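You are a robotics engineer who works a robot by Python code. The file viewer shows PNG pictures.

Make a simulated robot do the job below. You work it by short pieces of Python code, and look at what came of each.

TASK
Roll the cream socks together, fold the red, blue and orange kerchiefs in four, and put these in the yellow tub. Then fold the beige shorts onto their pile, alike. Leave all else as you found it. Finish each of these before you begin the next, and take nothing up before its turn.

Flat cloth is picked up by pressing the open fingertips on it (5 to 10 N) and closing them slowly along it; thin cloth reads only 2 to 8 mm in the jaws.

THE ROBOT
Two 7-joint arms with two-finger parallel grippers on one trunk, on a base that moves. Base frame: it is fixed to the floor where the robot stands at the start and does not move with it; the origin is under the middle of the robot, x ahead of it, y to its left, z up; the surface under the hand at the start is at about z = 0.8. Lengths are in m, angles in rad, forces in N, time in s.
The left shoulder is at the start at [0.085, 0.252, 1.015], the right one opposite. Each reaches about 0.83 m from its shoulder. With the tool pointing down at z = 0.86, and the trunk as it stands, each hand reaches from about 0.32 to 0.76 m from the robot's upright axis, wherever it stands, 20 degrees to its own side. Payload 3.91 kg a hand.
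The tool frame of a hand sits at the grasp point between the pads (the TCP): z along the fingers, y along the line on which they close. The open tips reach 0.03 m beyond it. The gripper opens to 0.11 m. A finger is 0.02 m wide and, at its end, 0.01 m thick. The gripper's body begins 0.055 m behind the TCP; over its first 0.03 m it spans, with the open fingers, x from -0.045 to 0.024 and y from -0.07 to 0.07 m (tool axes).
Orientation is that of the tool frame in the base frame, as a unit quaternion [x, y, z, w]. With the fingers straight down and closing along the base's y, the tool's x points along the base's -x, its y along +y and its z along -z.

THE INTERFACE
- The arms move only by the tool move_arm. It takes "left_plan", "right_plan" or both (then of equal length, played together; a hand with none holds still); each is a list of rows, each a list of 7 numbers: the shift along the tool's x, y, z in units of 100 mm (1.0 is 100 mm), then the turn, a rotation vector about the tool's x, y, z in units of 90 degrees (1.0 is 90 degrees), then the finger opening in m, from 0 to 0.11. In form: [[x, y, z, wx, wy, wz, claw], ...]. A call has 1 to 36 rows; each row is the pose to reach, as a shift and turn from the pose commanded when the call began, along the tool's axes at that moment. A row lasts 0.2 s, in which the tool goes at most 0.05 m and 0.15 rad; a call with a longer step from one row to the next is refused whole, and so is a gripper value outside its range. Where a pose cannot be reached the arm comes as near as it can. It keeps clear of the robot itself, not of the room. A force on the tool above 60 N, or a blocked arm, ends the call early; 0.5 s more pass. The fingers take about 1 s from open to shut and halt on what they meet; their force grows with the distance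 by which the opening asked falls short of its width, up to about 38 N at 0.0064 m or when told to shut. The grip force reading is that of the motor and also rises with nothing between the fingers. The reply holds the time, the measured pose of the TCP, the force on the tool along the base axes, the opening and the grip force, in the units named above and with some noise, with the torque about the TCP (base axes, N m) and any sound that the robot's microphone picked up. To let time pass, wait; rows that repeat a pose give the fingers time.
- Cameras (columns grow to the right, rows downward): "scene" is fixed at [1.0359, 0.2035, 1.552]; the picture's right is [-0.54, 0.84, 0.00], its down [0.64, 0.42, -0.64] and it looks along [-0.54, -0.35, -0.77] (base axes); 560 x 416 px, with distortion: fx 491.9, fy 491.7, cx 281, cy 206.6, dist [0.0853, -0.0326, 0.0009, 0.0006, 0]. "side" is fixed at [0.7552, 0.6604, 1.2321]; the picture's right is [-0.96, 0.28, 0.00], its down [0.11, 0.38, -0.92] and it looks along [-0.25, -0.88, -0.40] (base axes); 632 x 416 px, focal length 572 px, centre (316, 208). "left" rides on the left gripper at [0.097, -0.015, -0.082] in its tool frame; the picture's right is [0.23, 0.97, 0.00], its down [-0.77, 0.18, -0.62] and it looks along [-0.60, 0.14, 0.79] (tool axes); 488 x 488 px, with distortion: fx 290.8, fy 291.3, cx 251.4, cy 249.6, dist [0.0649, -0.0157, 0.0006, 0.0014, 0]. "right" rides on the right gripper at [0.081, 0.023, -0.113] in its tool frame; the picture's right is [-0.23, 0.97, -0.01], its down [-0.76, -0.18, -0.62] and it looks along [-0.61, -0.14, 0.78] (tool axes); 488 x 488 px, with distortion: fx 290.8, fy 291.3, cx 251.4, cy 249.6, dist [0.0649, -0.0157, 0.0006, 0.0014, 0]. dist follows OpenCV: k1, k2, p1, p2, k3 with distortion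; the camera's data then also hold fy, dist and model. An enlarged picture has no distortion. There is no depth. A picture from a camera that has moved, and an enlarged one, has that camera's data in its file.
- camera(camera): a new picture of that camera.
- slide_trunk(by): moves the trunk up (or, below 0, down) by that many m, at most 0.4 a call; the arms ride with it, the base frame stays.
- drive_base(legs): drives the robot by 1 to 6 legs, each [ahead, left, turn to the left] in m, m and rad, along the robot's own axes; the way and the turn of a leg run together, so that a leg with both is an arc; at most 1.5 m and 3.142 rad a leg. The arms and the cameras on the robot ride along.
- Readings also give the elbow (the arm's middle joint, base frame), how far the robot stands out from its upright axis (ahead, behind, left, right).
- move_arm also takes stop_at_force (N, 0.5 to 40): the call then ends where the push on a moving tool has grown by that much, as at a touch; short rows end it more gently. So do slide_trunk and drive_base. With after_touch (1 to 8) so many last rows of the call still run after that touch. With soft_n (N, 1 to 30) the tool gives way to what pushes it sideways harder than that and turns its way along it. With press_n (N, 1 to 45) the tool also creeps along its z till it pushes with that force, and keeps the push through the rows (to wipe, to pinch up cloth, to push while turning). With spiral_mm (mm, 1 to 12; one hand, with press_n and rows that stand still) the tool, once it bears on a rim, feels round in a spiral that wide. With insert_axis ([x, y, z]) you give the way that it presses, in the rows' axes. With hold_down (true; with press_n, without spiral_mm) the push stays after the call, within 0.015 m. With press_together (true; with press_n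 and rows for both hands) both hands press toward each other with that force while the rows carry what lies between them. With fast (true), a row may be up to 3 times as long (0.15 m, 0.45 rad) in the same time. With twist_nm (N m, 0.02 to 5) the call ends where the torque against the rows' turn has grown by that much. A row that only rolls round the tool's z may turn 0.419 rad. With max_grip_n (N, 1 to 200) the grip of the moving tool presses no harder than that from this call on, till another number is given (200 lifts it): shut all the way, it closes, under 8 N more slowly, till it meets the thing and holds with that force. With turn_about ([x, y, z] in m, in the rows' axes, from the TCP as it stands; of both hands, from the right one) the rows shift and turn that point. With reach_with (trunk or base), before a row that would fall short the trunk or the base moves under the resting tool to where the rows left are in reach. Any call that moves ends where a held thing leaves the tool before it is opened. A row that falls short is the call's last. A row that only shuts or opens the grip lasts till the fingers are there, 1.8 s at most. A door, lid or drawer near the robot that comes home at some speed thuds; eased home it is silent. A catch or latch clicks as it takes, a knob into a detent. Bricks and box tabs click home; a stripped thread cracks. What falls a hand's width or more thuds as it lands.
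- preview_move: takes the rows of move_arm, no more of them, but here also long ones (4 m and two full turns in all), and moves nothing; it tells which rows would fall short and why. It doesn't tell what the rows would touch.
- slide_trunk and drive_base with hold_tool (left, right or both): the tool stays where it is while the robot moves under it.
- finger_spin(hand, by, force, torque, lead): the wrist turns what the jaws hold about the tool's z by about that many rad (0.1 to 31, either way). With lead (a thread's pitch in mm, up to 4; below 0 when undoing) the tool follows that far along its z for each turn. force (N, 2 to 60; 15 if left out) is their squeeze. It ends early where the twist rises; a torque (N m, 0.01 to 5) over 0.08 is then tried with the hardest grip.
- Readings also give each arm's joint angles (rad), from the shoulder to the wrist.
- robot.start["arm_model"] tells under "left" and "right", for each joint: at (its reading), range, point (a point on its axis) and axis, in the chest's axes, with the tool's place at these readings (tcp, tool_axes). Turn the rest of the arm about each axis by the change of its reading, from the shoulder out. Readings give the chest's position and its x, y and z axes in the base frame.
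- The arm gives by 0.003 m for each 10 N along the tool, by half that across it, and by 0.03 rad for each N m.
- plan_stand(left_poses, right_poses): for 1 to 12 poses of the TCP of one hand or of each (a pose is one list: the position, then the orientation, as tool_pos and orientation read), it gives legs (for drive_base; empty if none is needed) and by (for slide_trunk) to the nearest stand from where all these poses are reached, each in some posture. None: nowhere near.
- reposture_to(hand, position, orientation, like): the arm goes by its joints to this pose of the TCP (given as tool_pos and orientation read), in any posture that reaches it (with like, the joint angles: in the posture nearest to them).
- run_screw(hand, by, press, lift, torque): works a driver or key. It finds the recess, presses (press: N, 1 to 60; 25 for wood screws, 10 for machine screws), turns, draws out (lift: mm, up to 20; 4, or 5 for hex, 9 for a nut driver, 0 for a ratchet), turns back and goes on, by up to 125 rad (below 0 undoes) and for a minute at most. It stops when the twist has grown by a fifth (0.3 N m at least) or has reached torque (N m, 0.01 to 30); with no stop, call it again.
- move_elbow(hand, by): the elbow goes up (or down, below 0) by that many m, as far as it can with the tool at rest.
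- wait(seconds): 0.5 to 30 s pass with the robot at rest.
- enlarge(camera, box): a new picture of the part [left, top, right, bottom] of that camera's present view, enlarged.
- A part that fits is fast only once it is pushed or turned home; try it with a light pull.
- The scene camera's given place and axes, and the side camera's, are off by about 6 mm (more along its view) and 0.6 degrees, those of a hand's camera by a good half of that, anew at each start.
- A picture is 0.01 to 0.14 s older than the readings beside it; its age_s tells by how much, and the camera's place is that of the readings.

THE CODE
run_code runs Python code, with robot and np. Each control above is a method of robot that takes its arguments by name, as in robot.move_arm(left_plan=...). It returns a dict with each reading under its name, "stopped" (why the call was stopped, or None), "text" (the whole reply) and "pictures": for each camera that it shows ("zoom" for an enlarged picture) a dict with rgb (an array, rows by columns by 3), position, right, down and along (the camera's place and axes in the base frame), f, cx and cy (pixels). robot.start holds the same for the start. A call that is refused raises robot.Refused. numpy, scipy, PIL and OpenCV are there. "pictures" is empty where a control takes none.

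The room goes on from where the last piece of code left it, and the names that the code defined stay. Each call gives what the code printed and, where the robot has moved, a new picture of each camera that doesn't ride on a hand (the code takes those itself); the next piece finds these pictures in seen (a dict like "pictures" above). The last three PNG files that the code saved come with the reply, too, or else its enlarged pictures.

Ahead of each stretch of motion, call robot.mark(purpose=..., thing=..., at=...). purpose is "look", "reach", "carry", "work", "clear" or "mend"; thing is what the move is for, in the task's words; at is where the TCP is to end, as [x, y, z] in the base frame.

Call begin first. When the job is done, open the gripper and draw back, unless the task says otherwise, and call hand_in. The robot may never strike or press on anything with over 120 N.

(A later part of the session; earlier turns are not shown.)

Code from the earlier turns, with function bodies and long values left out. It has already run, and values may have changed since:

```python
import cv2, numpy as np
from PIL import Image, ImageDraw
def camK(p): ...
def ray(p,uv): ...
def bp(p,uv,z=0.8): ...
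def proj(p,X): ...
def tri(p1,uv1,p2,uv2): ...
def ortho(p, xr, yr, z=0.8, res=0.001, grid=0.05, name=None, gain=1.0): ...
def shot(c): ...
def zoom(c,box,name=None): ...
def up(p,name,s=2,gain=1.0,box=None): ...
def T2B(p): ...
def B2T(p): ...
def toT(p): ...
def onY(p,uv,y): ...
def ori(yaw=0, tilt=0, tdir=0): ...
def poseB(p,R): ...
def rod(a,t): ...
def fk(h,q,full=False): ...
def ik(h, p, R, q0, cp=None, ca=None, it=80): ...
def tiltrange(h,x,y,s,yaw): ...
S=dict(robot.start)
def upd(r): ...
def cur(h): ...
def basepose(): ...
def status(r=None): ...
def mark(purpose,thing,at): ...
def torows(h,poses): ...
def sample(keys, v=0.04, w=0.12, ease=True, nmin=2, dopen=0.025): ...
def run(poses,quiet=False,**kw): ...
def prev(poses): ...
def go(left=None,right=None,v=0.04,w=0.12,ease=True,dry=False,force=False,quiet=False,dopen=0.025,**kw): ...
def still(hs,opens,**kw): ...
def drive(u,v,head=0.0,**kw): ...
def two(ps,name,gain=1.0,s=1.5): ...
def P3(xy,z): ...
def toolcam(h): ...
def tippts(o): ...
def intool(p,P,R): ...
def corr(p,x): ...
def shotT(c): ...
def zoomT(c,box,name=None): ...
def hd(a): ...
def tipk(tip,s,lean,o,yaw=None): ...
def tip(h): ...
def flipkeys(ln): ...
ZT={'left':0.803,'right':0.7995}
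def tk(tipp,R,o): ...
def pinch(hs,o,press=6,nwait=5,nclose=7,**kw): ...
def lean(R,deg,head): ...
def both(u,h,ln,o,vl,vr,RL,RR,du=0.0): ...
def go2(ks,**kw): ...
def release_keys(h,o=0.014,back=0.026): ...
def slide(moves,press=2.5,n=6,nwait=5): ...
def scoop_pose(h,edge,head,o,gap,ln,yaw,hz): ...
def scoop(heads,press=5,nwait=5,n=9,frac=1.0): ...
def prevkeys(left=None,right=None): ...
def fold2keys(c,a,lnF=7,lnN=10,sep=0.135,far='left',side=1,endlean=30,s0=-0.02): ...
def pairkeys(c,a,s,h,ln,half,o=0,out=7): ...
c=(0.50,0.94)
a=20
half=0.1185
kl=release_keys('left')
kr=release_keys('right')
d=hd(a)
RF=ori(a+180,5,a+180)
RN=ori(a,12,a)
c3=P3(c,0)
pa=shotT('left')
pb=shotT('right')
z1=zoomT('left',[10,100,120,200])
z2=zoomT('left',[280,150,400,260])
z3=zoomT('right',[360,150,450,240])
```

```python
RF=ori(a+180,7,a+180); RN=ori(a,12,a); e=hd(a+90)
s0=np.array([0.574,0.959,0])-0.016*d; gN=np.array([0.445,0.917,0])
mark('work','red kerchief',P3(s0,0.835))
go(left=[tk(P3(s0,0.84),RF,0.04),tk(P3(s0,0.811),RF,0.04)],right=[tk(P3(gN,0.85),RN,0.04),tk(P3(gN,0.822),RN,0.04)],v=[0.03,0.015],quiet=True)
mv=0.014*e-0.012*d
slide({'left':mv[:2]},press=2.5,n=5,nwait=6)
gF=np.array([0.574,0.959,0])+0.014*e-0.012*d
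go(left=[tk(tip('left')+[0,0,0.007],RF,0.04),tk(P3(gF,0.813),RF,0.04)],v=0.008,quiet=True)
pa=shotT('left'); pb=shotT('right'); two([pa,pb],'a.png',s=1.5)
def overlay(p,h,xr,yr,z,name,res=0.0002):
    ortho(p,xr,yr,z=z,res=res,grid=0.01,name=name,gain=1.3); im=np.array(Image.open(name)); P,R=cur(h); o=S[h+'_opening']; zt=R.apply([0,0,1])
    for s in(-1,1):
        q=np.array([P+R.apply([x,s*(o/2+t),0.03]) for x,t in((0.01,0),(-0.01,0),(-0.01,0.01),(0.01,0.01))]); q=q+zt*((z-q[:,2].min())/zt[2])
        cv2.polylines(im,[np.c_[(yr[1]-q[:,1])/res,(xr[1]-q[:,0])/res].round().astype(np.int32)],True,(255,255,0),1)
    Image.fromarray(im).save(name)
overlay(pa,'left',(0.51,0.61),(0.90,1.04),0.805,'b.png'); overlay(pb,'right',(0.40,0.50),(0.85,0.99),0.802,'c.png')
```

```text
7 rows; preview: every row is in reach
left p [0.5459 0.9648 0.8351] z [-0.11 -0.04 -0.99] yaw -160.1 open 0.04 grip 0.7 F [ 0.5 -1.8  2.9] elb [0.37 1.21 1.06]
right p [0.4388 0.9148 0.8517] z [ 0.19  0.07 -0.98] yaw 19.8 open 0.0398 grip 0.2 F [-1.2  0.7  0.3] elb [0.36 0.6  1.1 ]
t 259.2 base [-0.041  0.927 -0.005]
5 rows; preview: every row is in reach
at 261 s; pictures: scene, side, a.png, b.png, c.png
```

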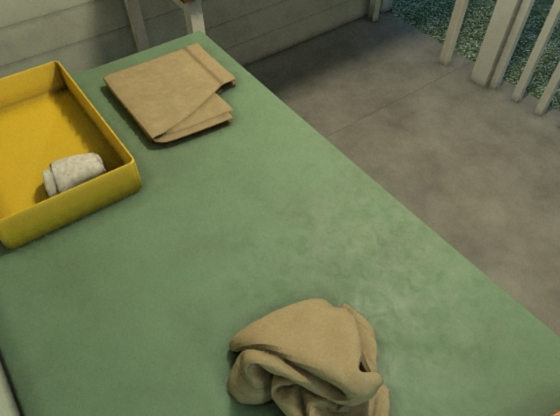

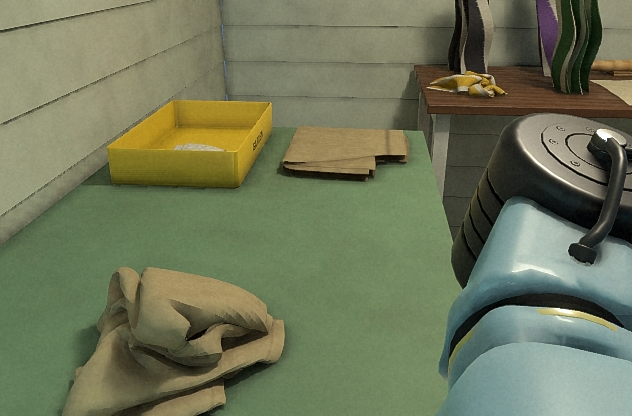

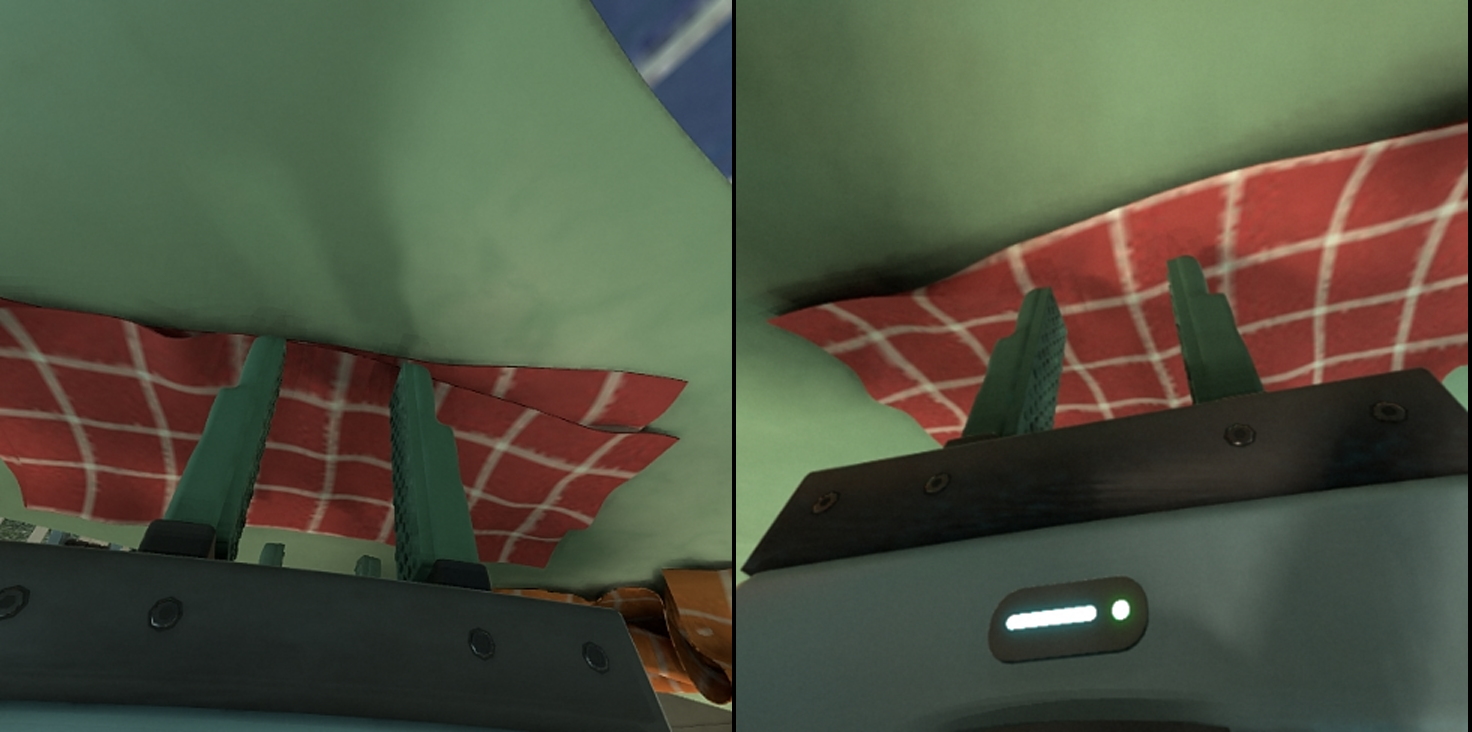

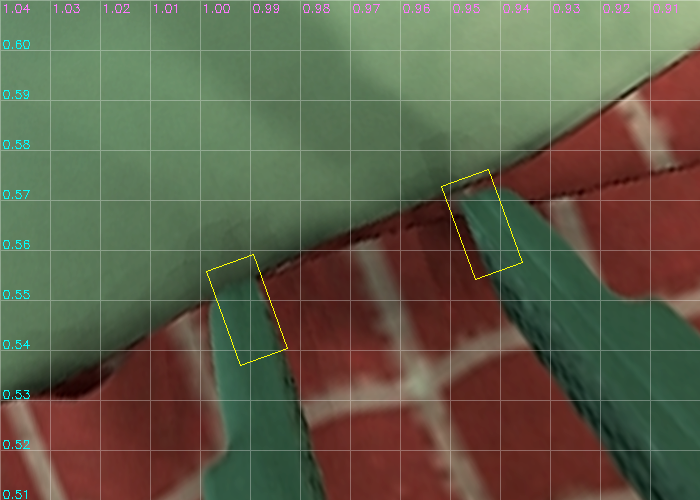

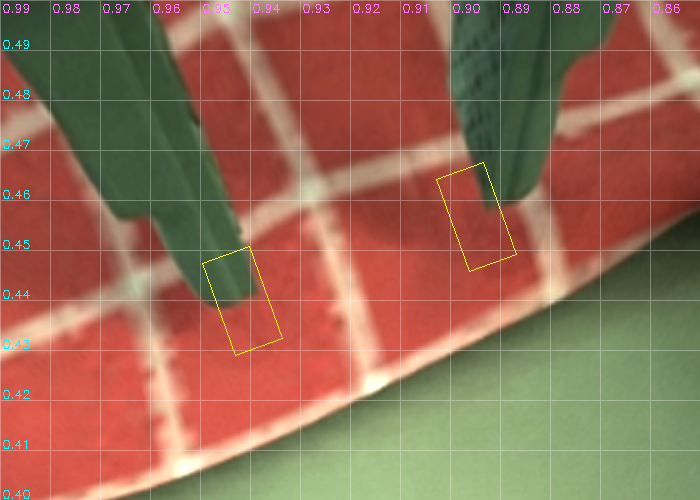

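```python
RF=lean(ori(23+180,18,203),1.5,113); RN=ori(24,12,24)
gF2=tip('left')-0.0045*d-0.002*e; gN=np.array([0.4367,0.920,0])
mark('reach','red kerchief',P3(gF2,0.835))
go(left=[tk(P3(gF2,0.8135),RF,0.04)],right=[tk(P3(gN,0.809),RN,0.04)],v=0.008,w=0.08,quiet=True)
pa=shotT('left'); pb=shotT('right'); two([zoomT('left',[130,170,330,300]),zoomT('right',[160,110,360,240])],'a.png',s=1.5,gain=1.3)
overlay(pa,'left',(0.51,0.61),(0.90,1.04),0.805,'b.png'); overlay(pb,'right',(0.40,0.50),(0.85,0.99),0.802,'c.png')
```

```text
4 rows; preview: every row is in reach
at 262 s; pictures: scene, side, a.png, b.png, c.png
```

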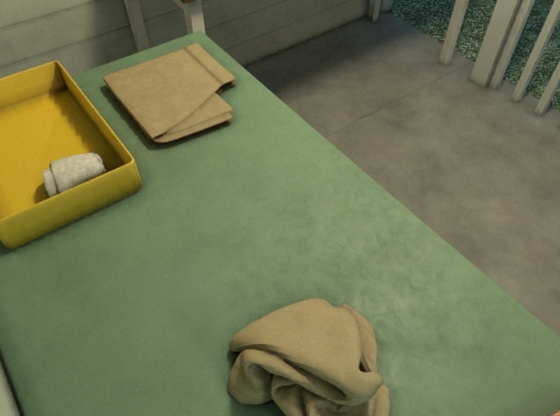

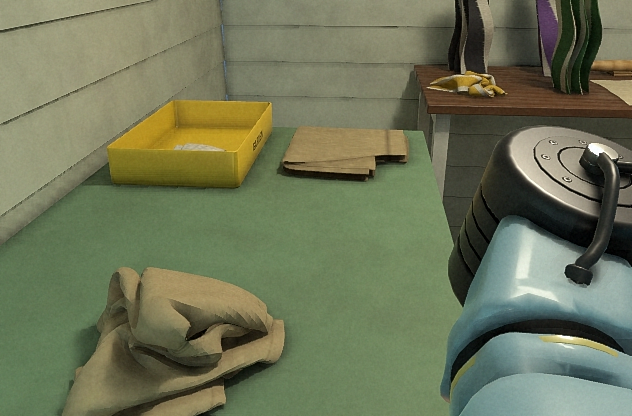

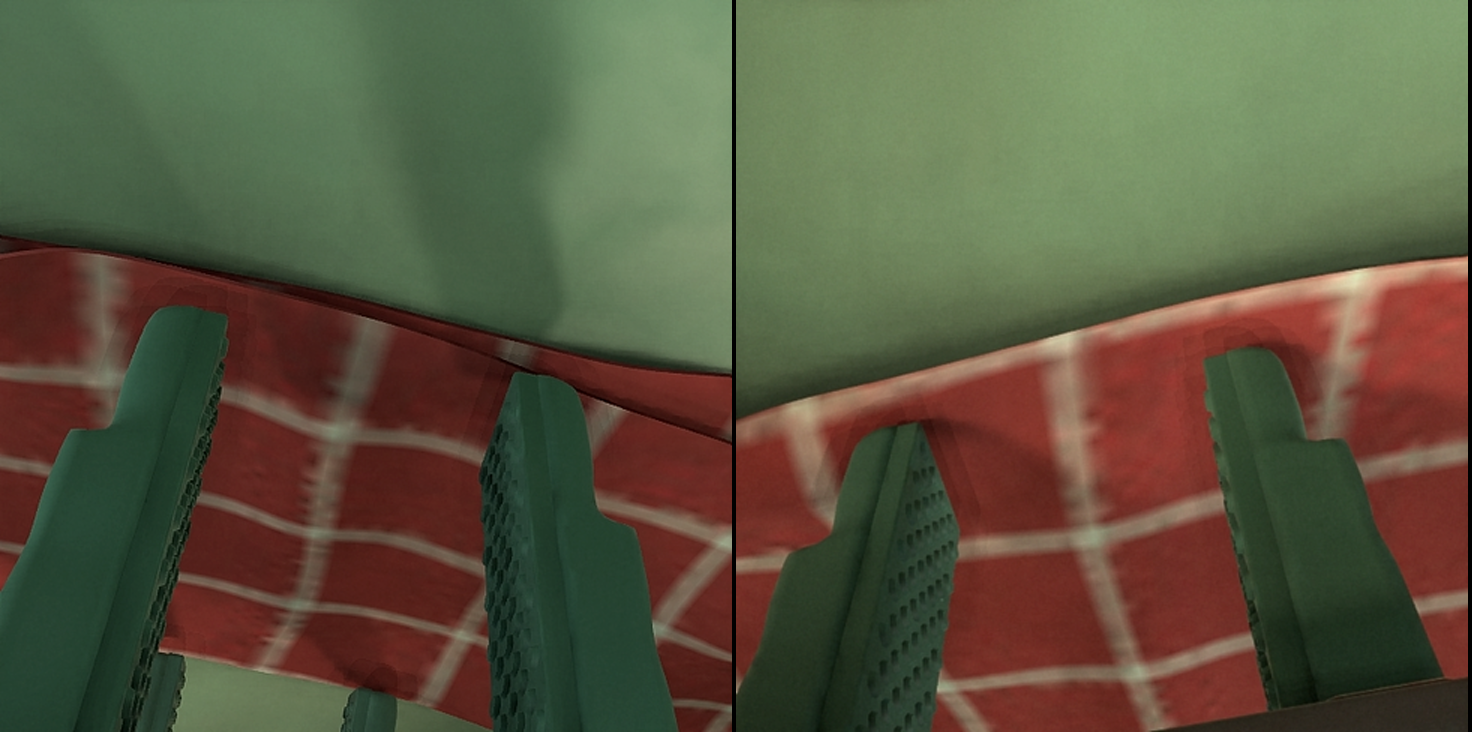

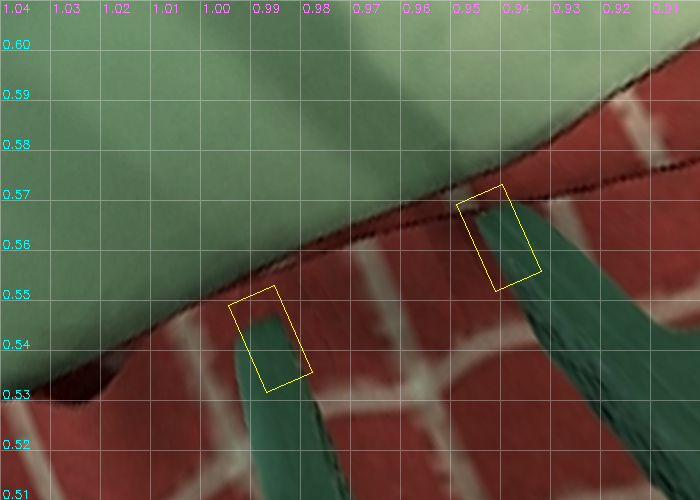

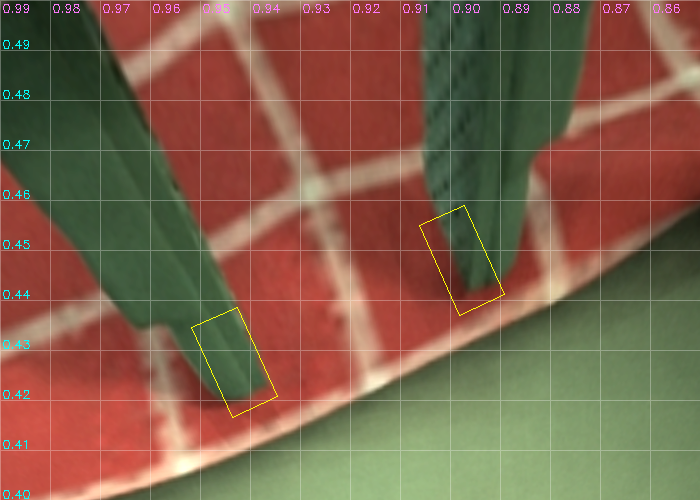

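```python
RF=lean(ori(23+180,18,203),1.1,113)
gF3=tip('left')+0.0075*hd(113)+0.001*hd(23); gN=tip('right')
go(left=[tk(P3(gF3,0.812),RF,0.055)],right=[tk(P3(gN,0.807),RN,0.055)],v=0.005,quiet=True,dopen=0.01)
scoop({'left':112,'right':112},press=6,nwait=4,n=11)
two([shotT('left'),shotT('right')],'a.png',s=1.5); two([zoomT('left',[130,170,330,300]),zoomT('right',[160,110,360,240])],'b.png',s=1.5,gain=1.3)
```

```text
4 rows; preview: every row is in reach
left p [0.5476 0.9982 0.8349] z [-0.29 -0.11 -0.95] yaw -157.2 open 0.0092 grip 38.4 F [-0.3 -2.8  7.4] elb [0.38 1.23 1.04]
right p [0.4231 0.9428 0.8312] z [ 0.19  0.09 -0.98] yaw 24.1 open 0.0083 grip 29.0 F [-0.8 -0.2  4.9] elb [0.37 0.63 1.08]
t 266.9 base [-0.041  0.927 -0.005]
at 267 s; pictures: scene, side, a.png, b.png
```

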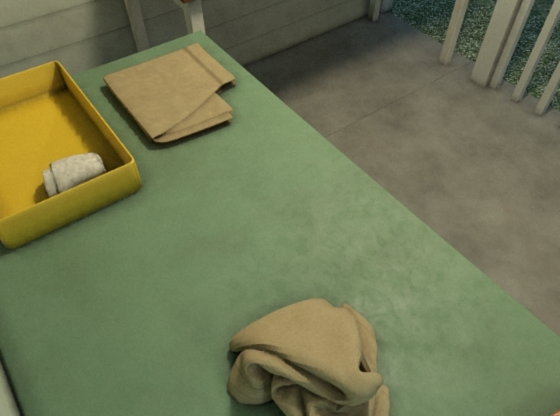

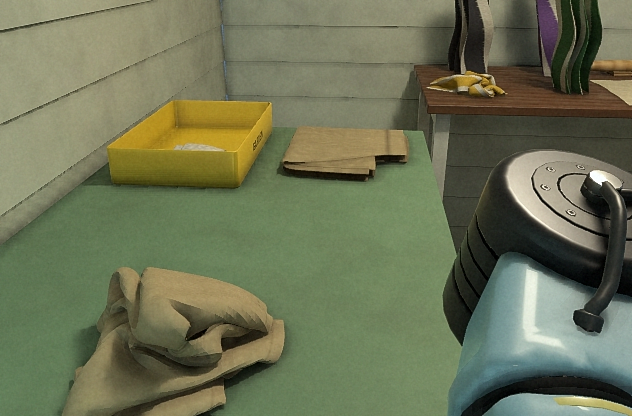

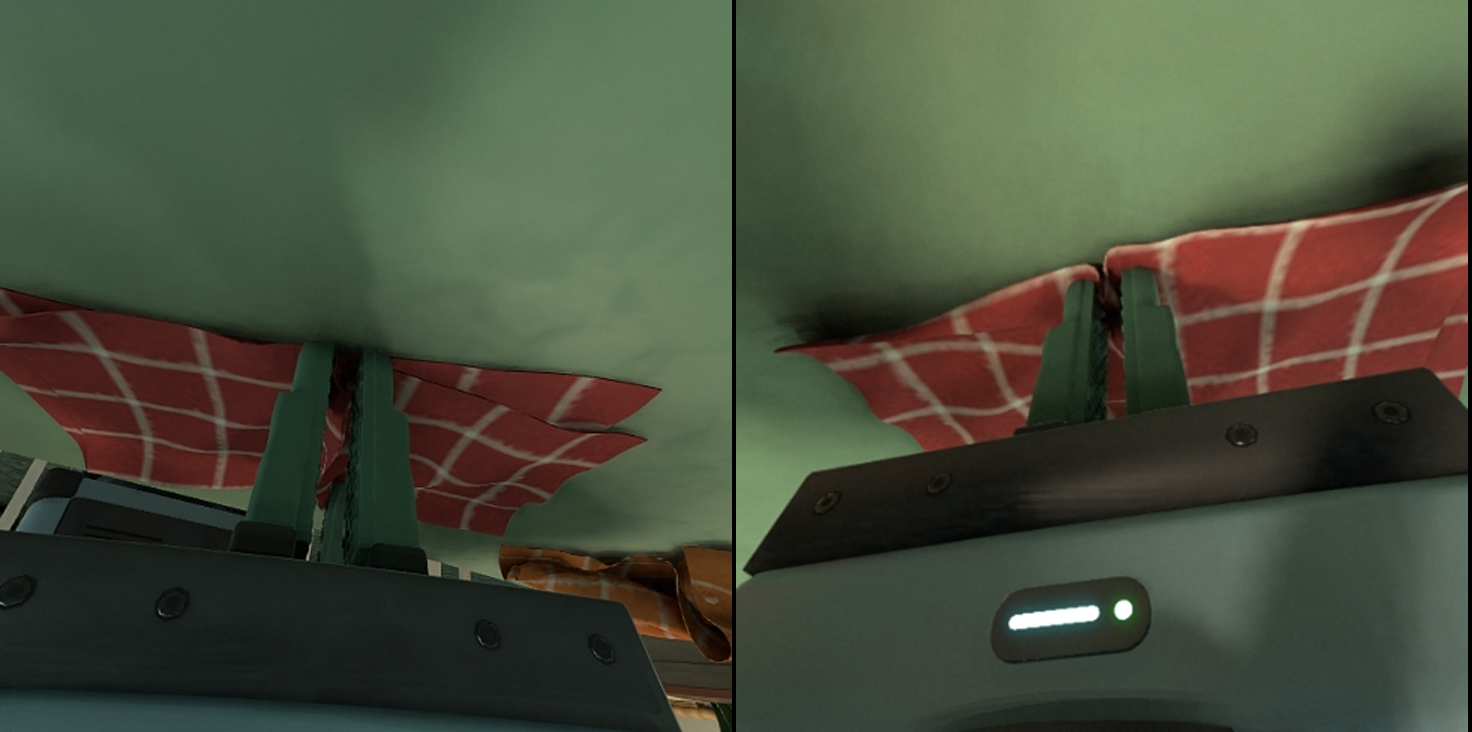

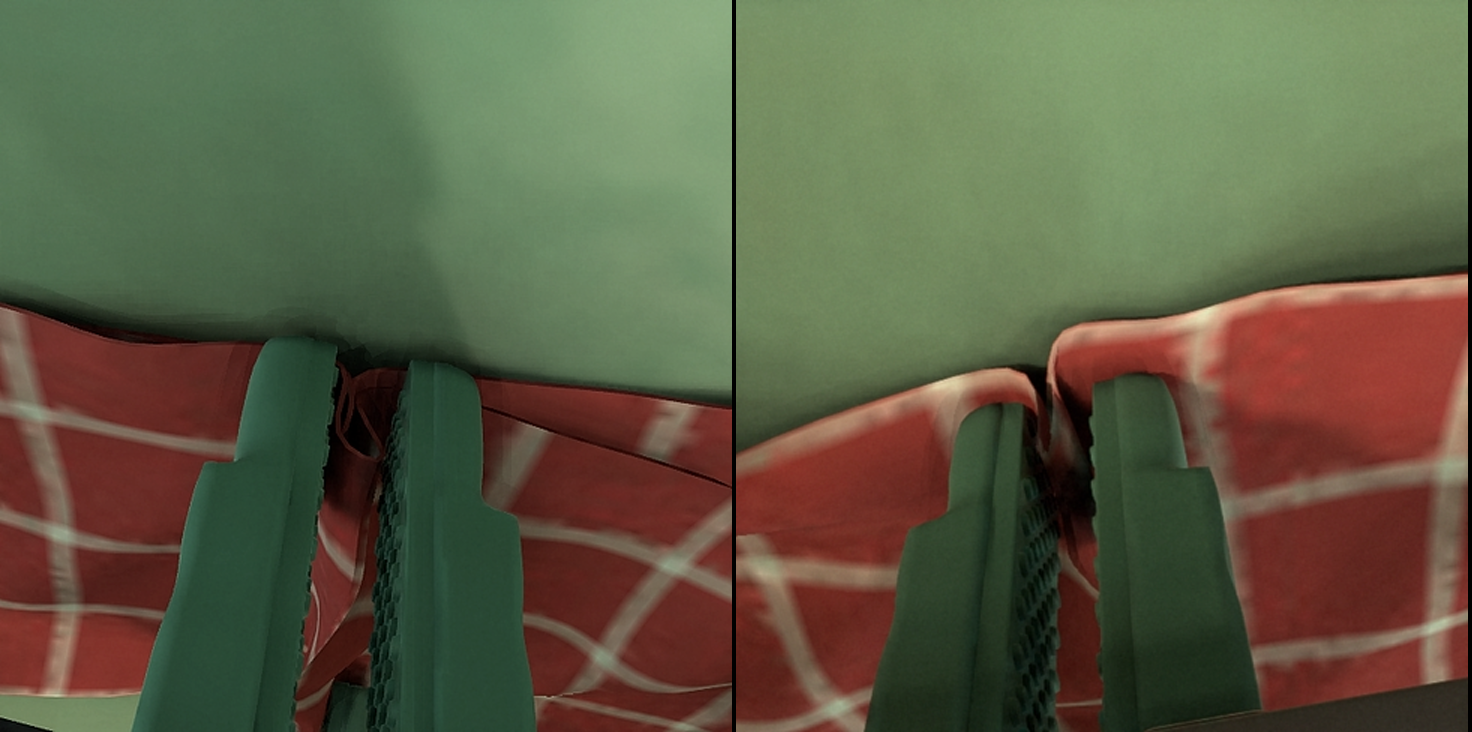

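```python
class Pair:
    def __init__(s,head):
        s.t={h:tip(h) for h in('left','right')}; s.R={h:cur(h)[1] for h in('left','right')}; s.head=head
    def k(s,dist,h,ln=0,o=0,side=0.0,pull=0.0):
        ax=s.t['left']-s.t['right']; ax[2]=0; ax/=np.linalg.norm(ax)
        return tuple(tk(s.t[x]+dist*hd(s.head)+side*hd(s.head+90)+[0,0,h]+sg*pull/2*ax,lean(s.R[x],ln,s.head+180),o) for x,sg in(('left',1),('right',-1)))
PP=Pair(113)
lay=lambda s0,ln:[PP.k(s0+0.018,0.116,2),PP.k(s0+0.075,0.06,ln/2),PP.k(s0+0.13,0.008,ln)]
for s0,ln in((-0.06,24),(-0.05,20)):
    ks=[PP.k(s0/3,0.05),PP.k(s0,0.14)]+lay(s0,ln); print(s0,ln); go2(ks,v=0.02,dry=True)
```

```text
-0.06 24
19 rows; preview: every row is in reach
-0.05 20
19 rows; preview: every row is in reach
at 267 s; pictures: scene, side
```

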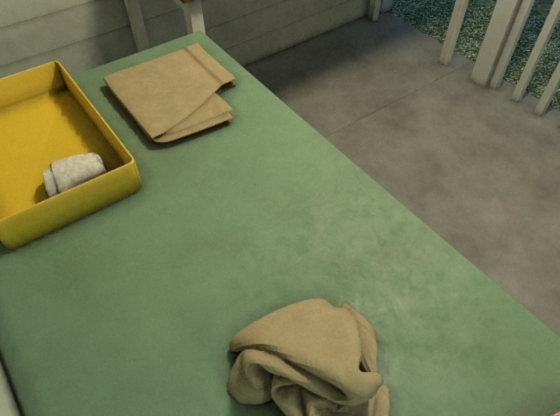

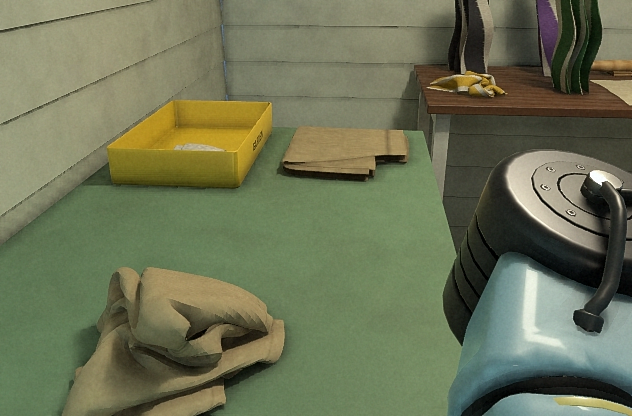

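```python
s0=-0.065
mark('work','red kerchief',PP.k(s0+0.13,0.008,24)[0][0])
go2([PP.k(s0/3,0.05),PP.k(s0,0.148)],v=0.022)
two([shotT('left'),shotT('right')],'a.png',s=1.5)
```

```text
9 rows; preview: every row is in reach
left p [0.5736 0.9375 0.9791] z [-0.29 -0.1  -0.95] yaw -157.3 open 0.009 grip 37.6 F [-1.4 -1.2 -0.8] elb [0.36 1.09 1.1 ]
right p [0.4479 0.883  0.9773] z [ 0.19  0.09 -0.98] yaw 24.0 open 0.0075 grip 26.2 F [-0.7  0.9  0.6] elb [0.33 0.57 1.15]
t 269.2 base [-0.041  0.927 -0.005]
at 270 s; pictures: scene, side, a.png
```

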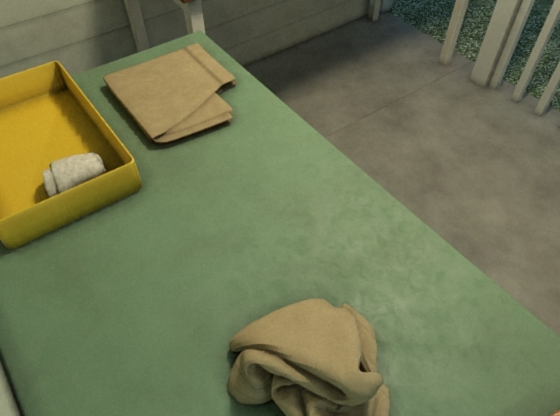

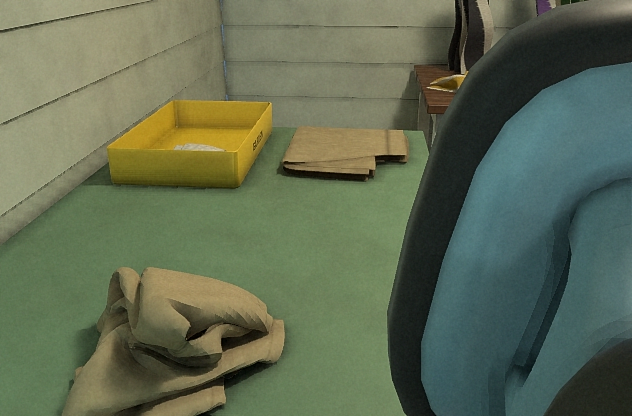

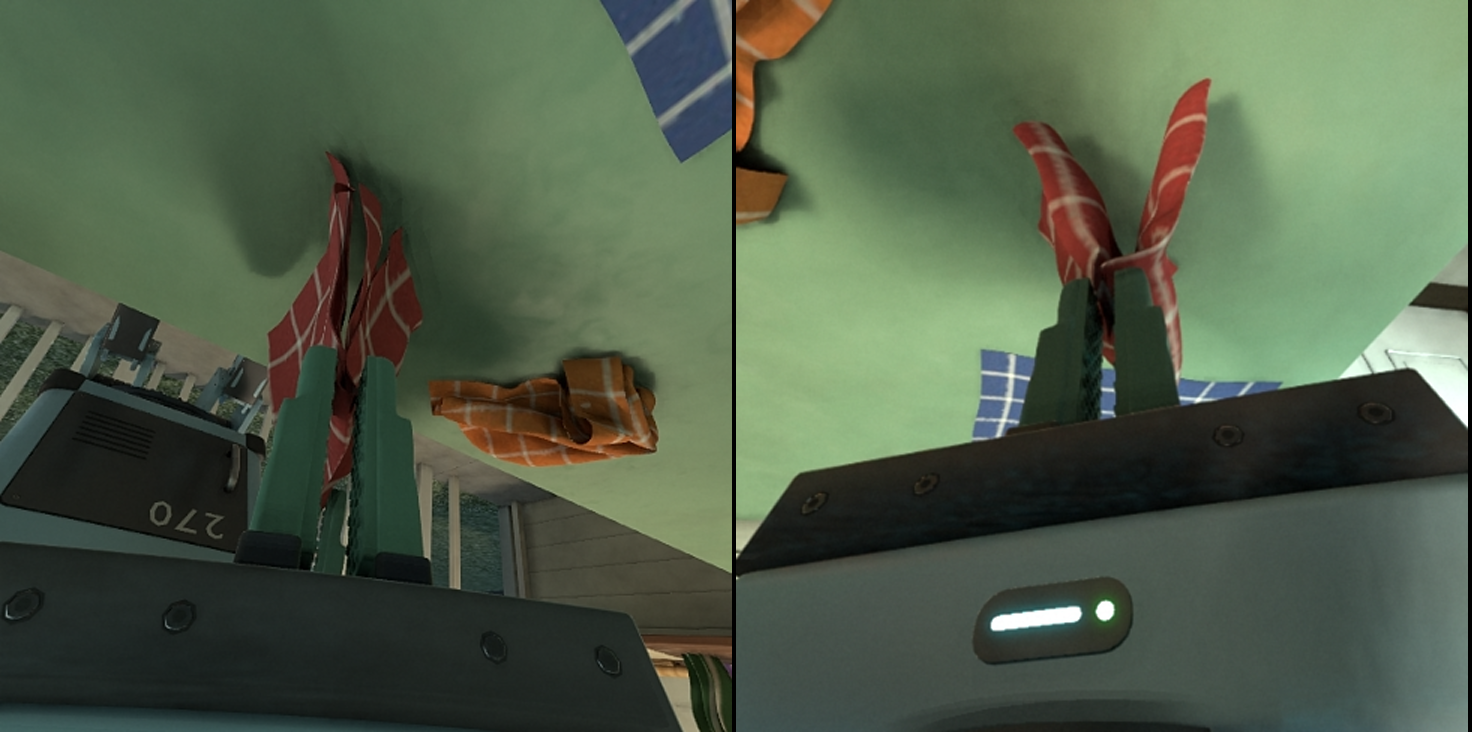

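```python
ks=[PP.k(s0+0.012,0.132,14),PP.k(s0+0.05,0.108,20),PP.k(s0+0.098,0.06,22),PP.k(s0+0.148,0.008,24)]
go2(ks,v=0.017)
two([shotT('left'),shotT('right')],'a.png',s=1.5)
```

```text
15 rows; preview: right hand would fall short: row 14 (row 14: the arm would meet the robot's body; short by 0.011 m and 0.0 rad; the last pose is in reach with the trunk moved by 0.05 m; with reach_with the robot looks for a place from which the rows are in reach)
Traceback (most recent call last):
  File "code77", line 3, in <module>
    go2(ks,v=0.017)
    ~~~^^^^^^^^^^^^
  File "code48", line 6, in go2
    def go2(ks,**kw): return go(left=[k[0] for k in ks],right=[k[1] for k in ks],**kw)
                             ~~^^^^^^^^^^^^^^^^^^^^^^^^^^^^^^^^^^^^^^^^^^^^^^^^^^^^^^^
  File "code8", line 67, in go
    if not ok and not force: raise RuntimeError('would fall short')
                             ^^^^^^^^^^^^^^^^^^^^^^^^^^^^^^^^^^^^^^
RuntimeError: would fall short
at 270 s; pictures: scene, side
```

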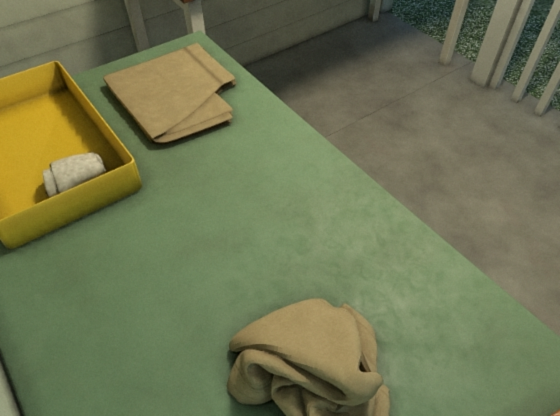

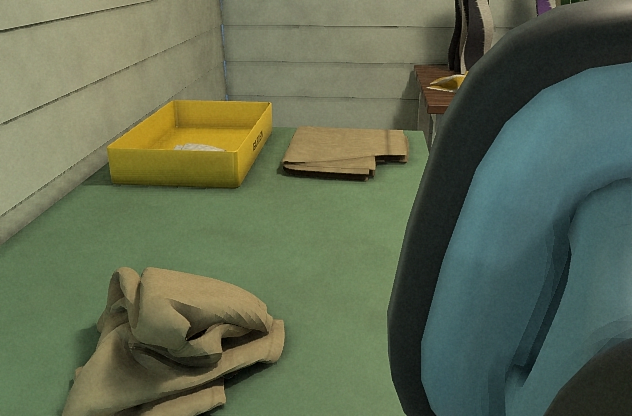

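```python
ks=[PP.k(s0+0.012,0.132,14),PP.k(s0+0.048,0.108,19),PP.k(s0+0.094,0.06,20),PP.k(s0+0.142,0.008,18)]
go2(ks,v=0.017)
two([shotT('left'),shotT('right')],'a.png',s=1.5)
```

```text
15 rows; preview: every row is in reach
left p [0.5136 1.0776 0.8423] z [-0.17 -0.39 -0.91] yaw -157.1 open 0.003 grip 17.2 F [-1.  -0.4  1.2] elb [0.32 1.36 1.03]
right p [0.3886 1.0224 0.8372] z [ 0.32 -0.19 -0.93] yaw 24.1 open 0.0075 grip 25.5 F [-1.4  0.8  1.1] elb [0.36 0.76 1.08]
t 274.0 base [-0.041  0.927 -0.005]
at 274 s; pictures: scene, side, a.png
```

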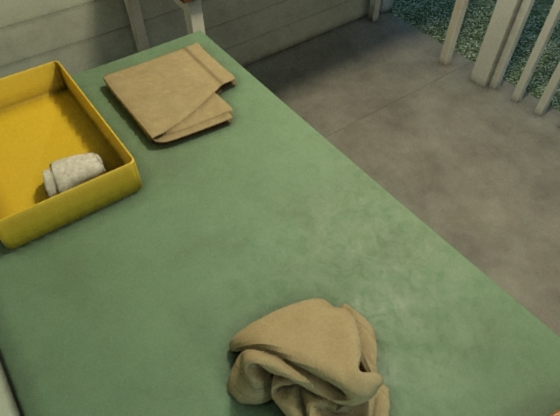

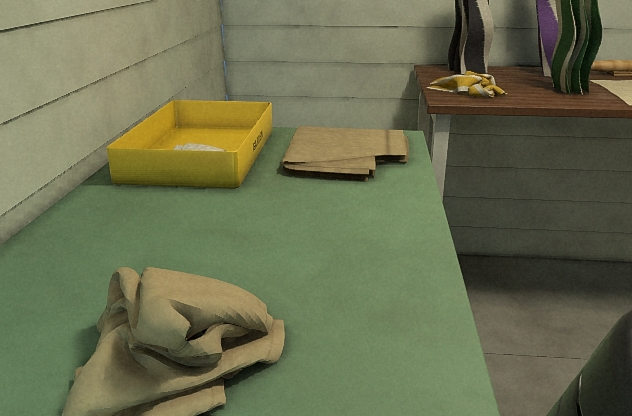

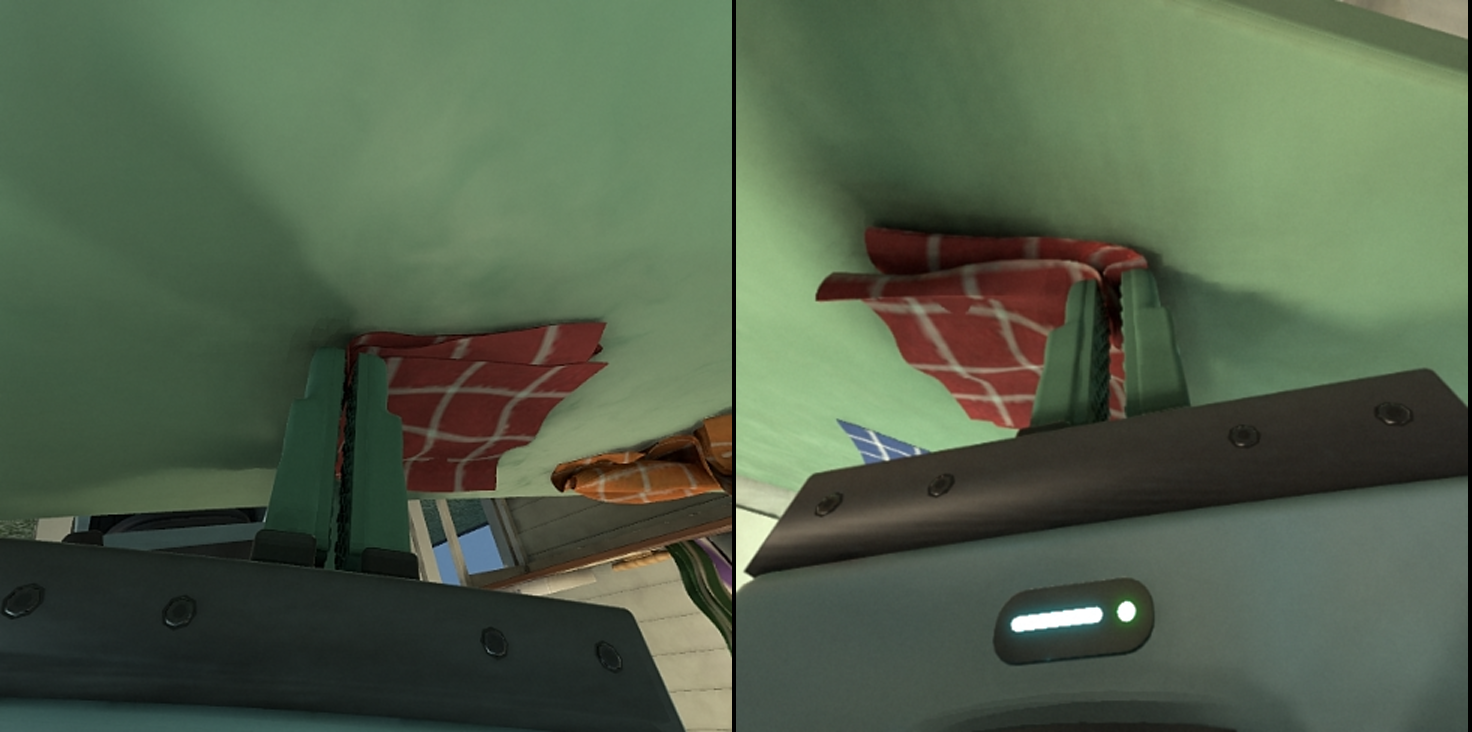

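```python
def nudge_keys(h,head):
    P,R=cur(h); return [(P+0.016*hd(head)+[0,0,0.008],R,0.04),(P+0.028*hd(head)+[0,0,0.032],R,0.04)]
mark('clear','red kerchief',(0.45,1.05,0.94))
bu,bv,_=basepose()
go(left=nudge_keys('left',113)+[tk((0.50,1.17,0.91),ori(180),0.04),((bu+0.50,bv+0.36,1.0),ori(140),0.036)],right=nudge_keys('right',113)+[tk((0.41,1.03,0.885),ori(23),0.04),tk((0.47,1.035,0.905),ori(23),0.04)],v=[0.006,0.012,0.035,0.04],w=0.14,dopen=0.012)
pr=shotT('right'); up(pr,'a.png'); ortho(pr,(0.34,0.60),(0.86,1.16),z=0.806,res=0.0004,grid=0.02,name='b.png',gain=1.1)
```

```text
17 rows; preview: every row is in reach
left p [0.4605 1.2865 0.9992] z [-0.  0. -1.] yaw -220.1 open 0.036 grip 0.0 F [-0.9 -0.6 -0.2] elb [0.22 1.45 1.1 ]
right p [0.4711 1.0341 0.935 ] z [-0.  0. -1.] yaw 23.1 open 0.0398 grip 0.0 F [-1.4  0.3  1.2] elb [0.36 0.75 1.07]
t 278.7 base [-0.041  0.927 -0.005]
at 279 s; pictures: scene, side, a.png, b.png
```

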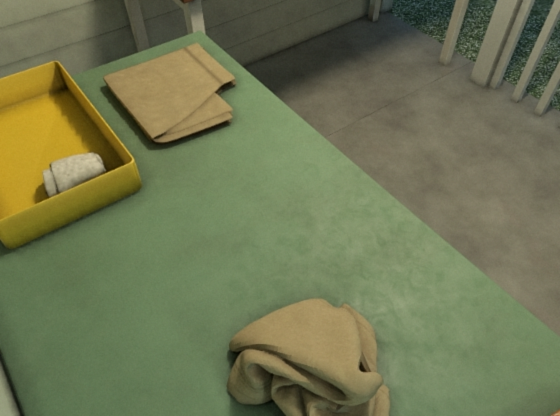

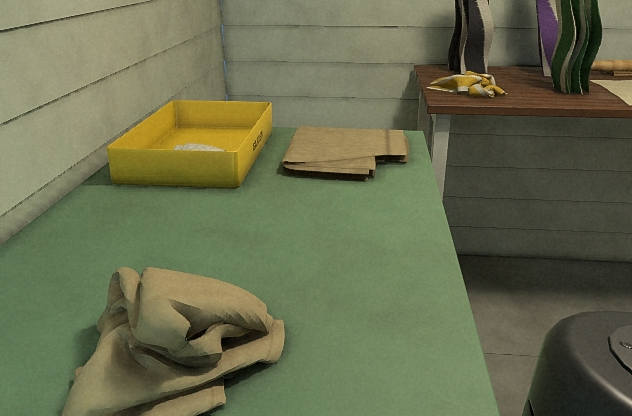

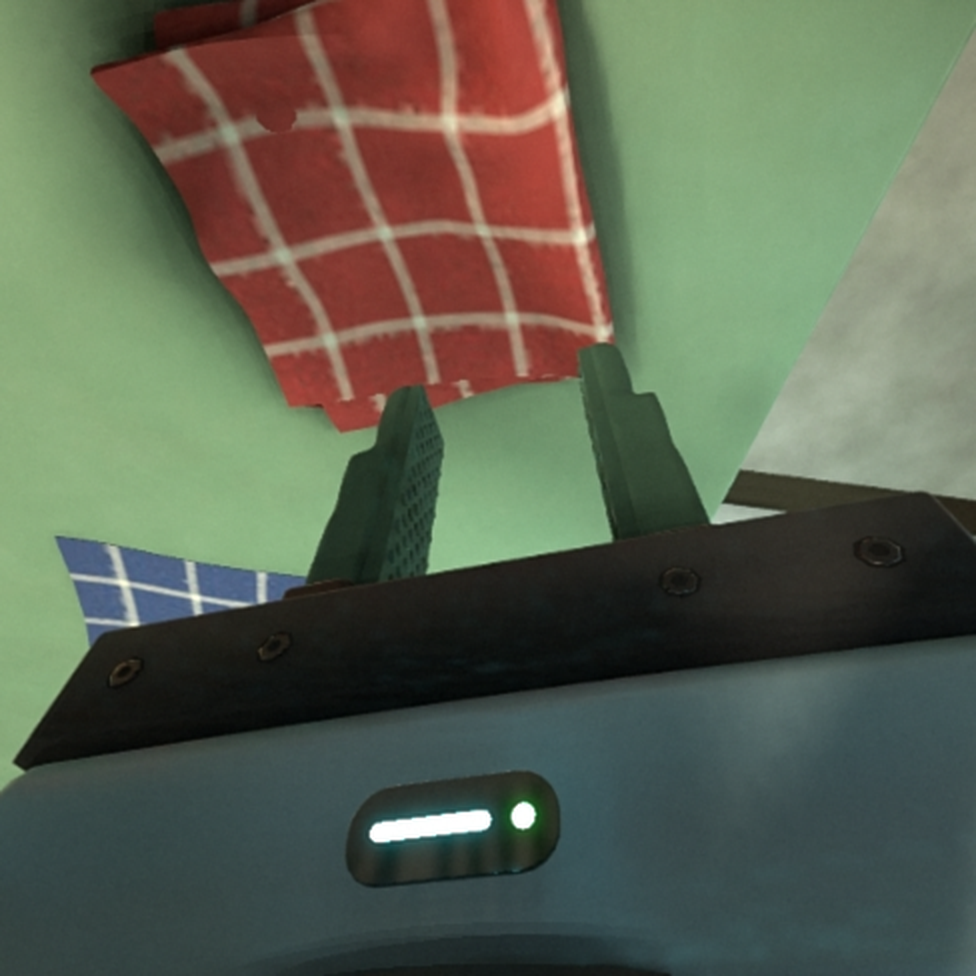

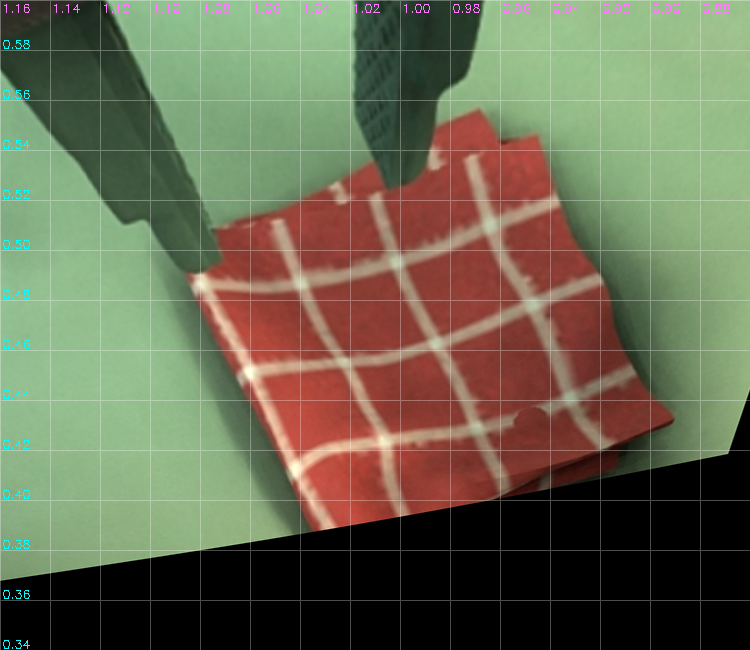

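```python
ce=(0.4425,1.060)
mark('reach','red kerchief',(0.45,1.05,0.835))
go(right=[scoop_pose('right',ce,-63,0.036,0.007,4,27,0.04),scoop_pose('right',ce,-63,0.036,0.007,4,27,0.010)],v=[0.025,0.015],quiet=True)
pa=shotT('right')
scoop({'right':-63},press=4,nwait=4,n=8)
pb=shotT('right'); two([pa,pb],'a.png',s=1.5)
```

```text
7 rows; preview: every row is in reach
left p [0.4606 1.2864 0.9992] z [-0.  0. -1.] yaw -220.1 open 0.036 grip 0.0 F [-0.3 -0.6 -0.1] elb [0.22 1.45 1.1 ]
right p [0.4542 1.0366 0.8338] z [ 0.03 -0.06 -1.  ] yaw 27.2 open 0.0027 grip 11.6 F [-0.9  0.9  4. ] elb [0.37 0.75 1.02]
t 283.3 base [-0.041  0.927 -0.005]
at 283 s; pictures: scene, side, a.png
```

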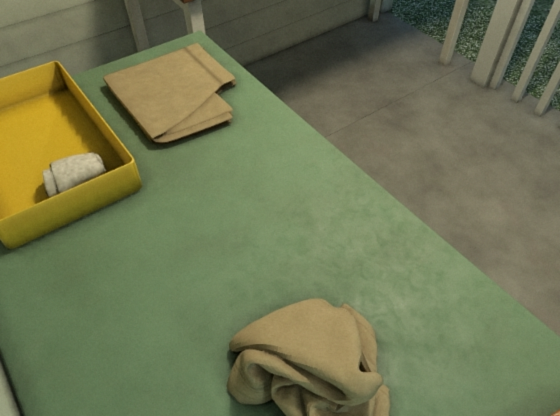

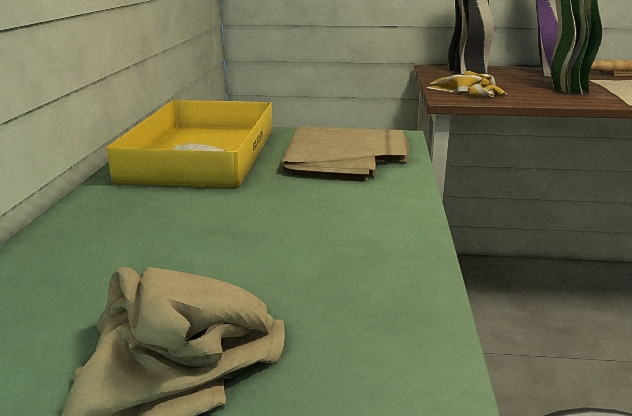

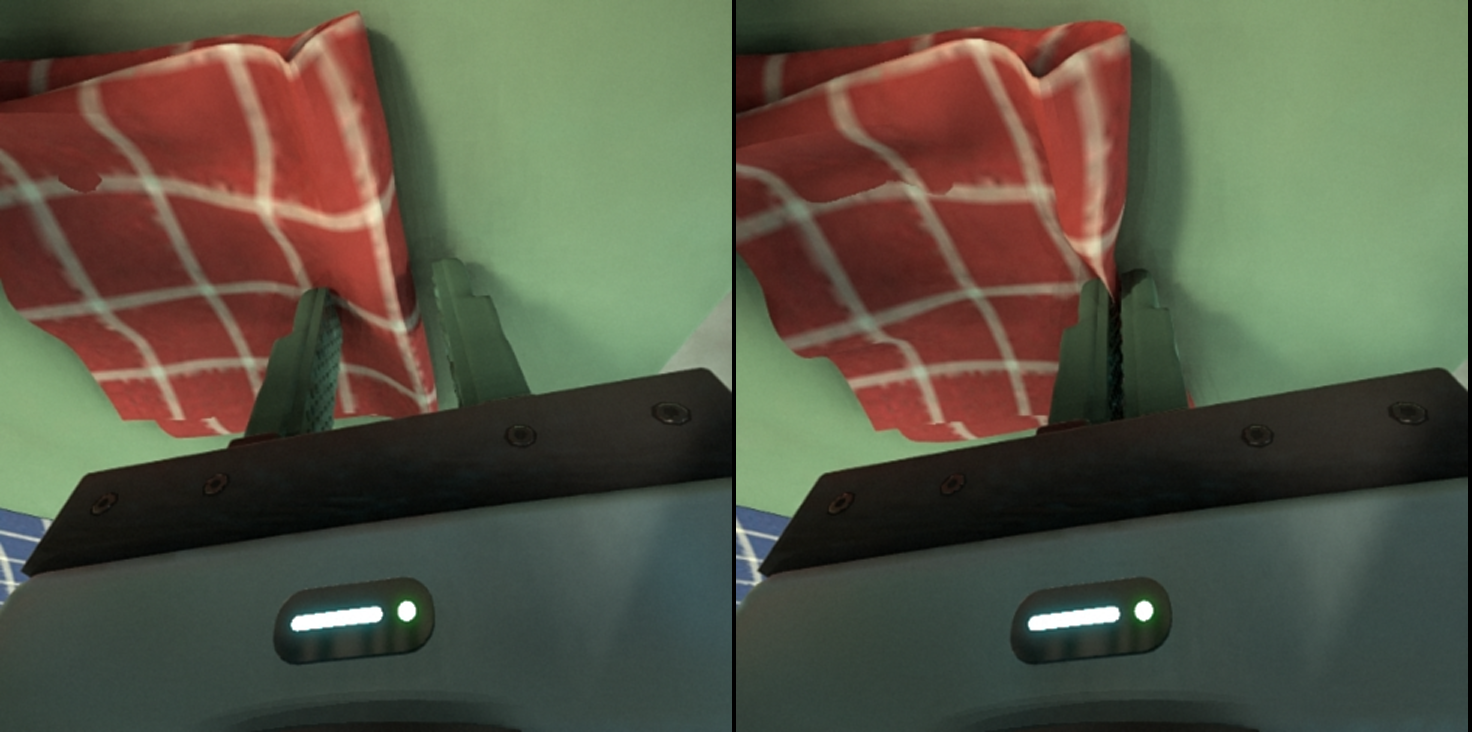

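```python
t0=tip('right')
mark('carry','red kerchief',(0.82,-0.34,0.85))
go(right=[tk(t0+0.02*hd(-63)+[0,0,0.06],ori(27),0),tk(t0+0.08*hd(-63)+[0,0,0.145],ori(20),0)],v=0.022)
pb=shotT('right'); up(pb,'a.png')
```

```text
10 rows; preview: every row is in reach
left p [0.4607 1.2863 0.9991] z [-0.  0. -1.] yaw -220.1 open 0.036 grip 0.1 F [-0.5 -0.6 -0.1] elb [0.22 1.45 1.1 ]
right p [0.492  0.9629 0.9782] z [-0.01  0.   -1.  ] yaw 19.7 open 0.0027 grip 12.3 F [-0.8  0.2  0.8] elb [0.37 0.69 1.1 ]
t 285.5 base [-0.041  0.927 -0.005]
at 286 s; pictures: scene, side, a.png
```

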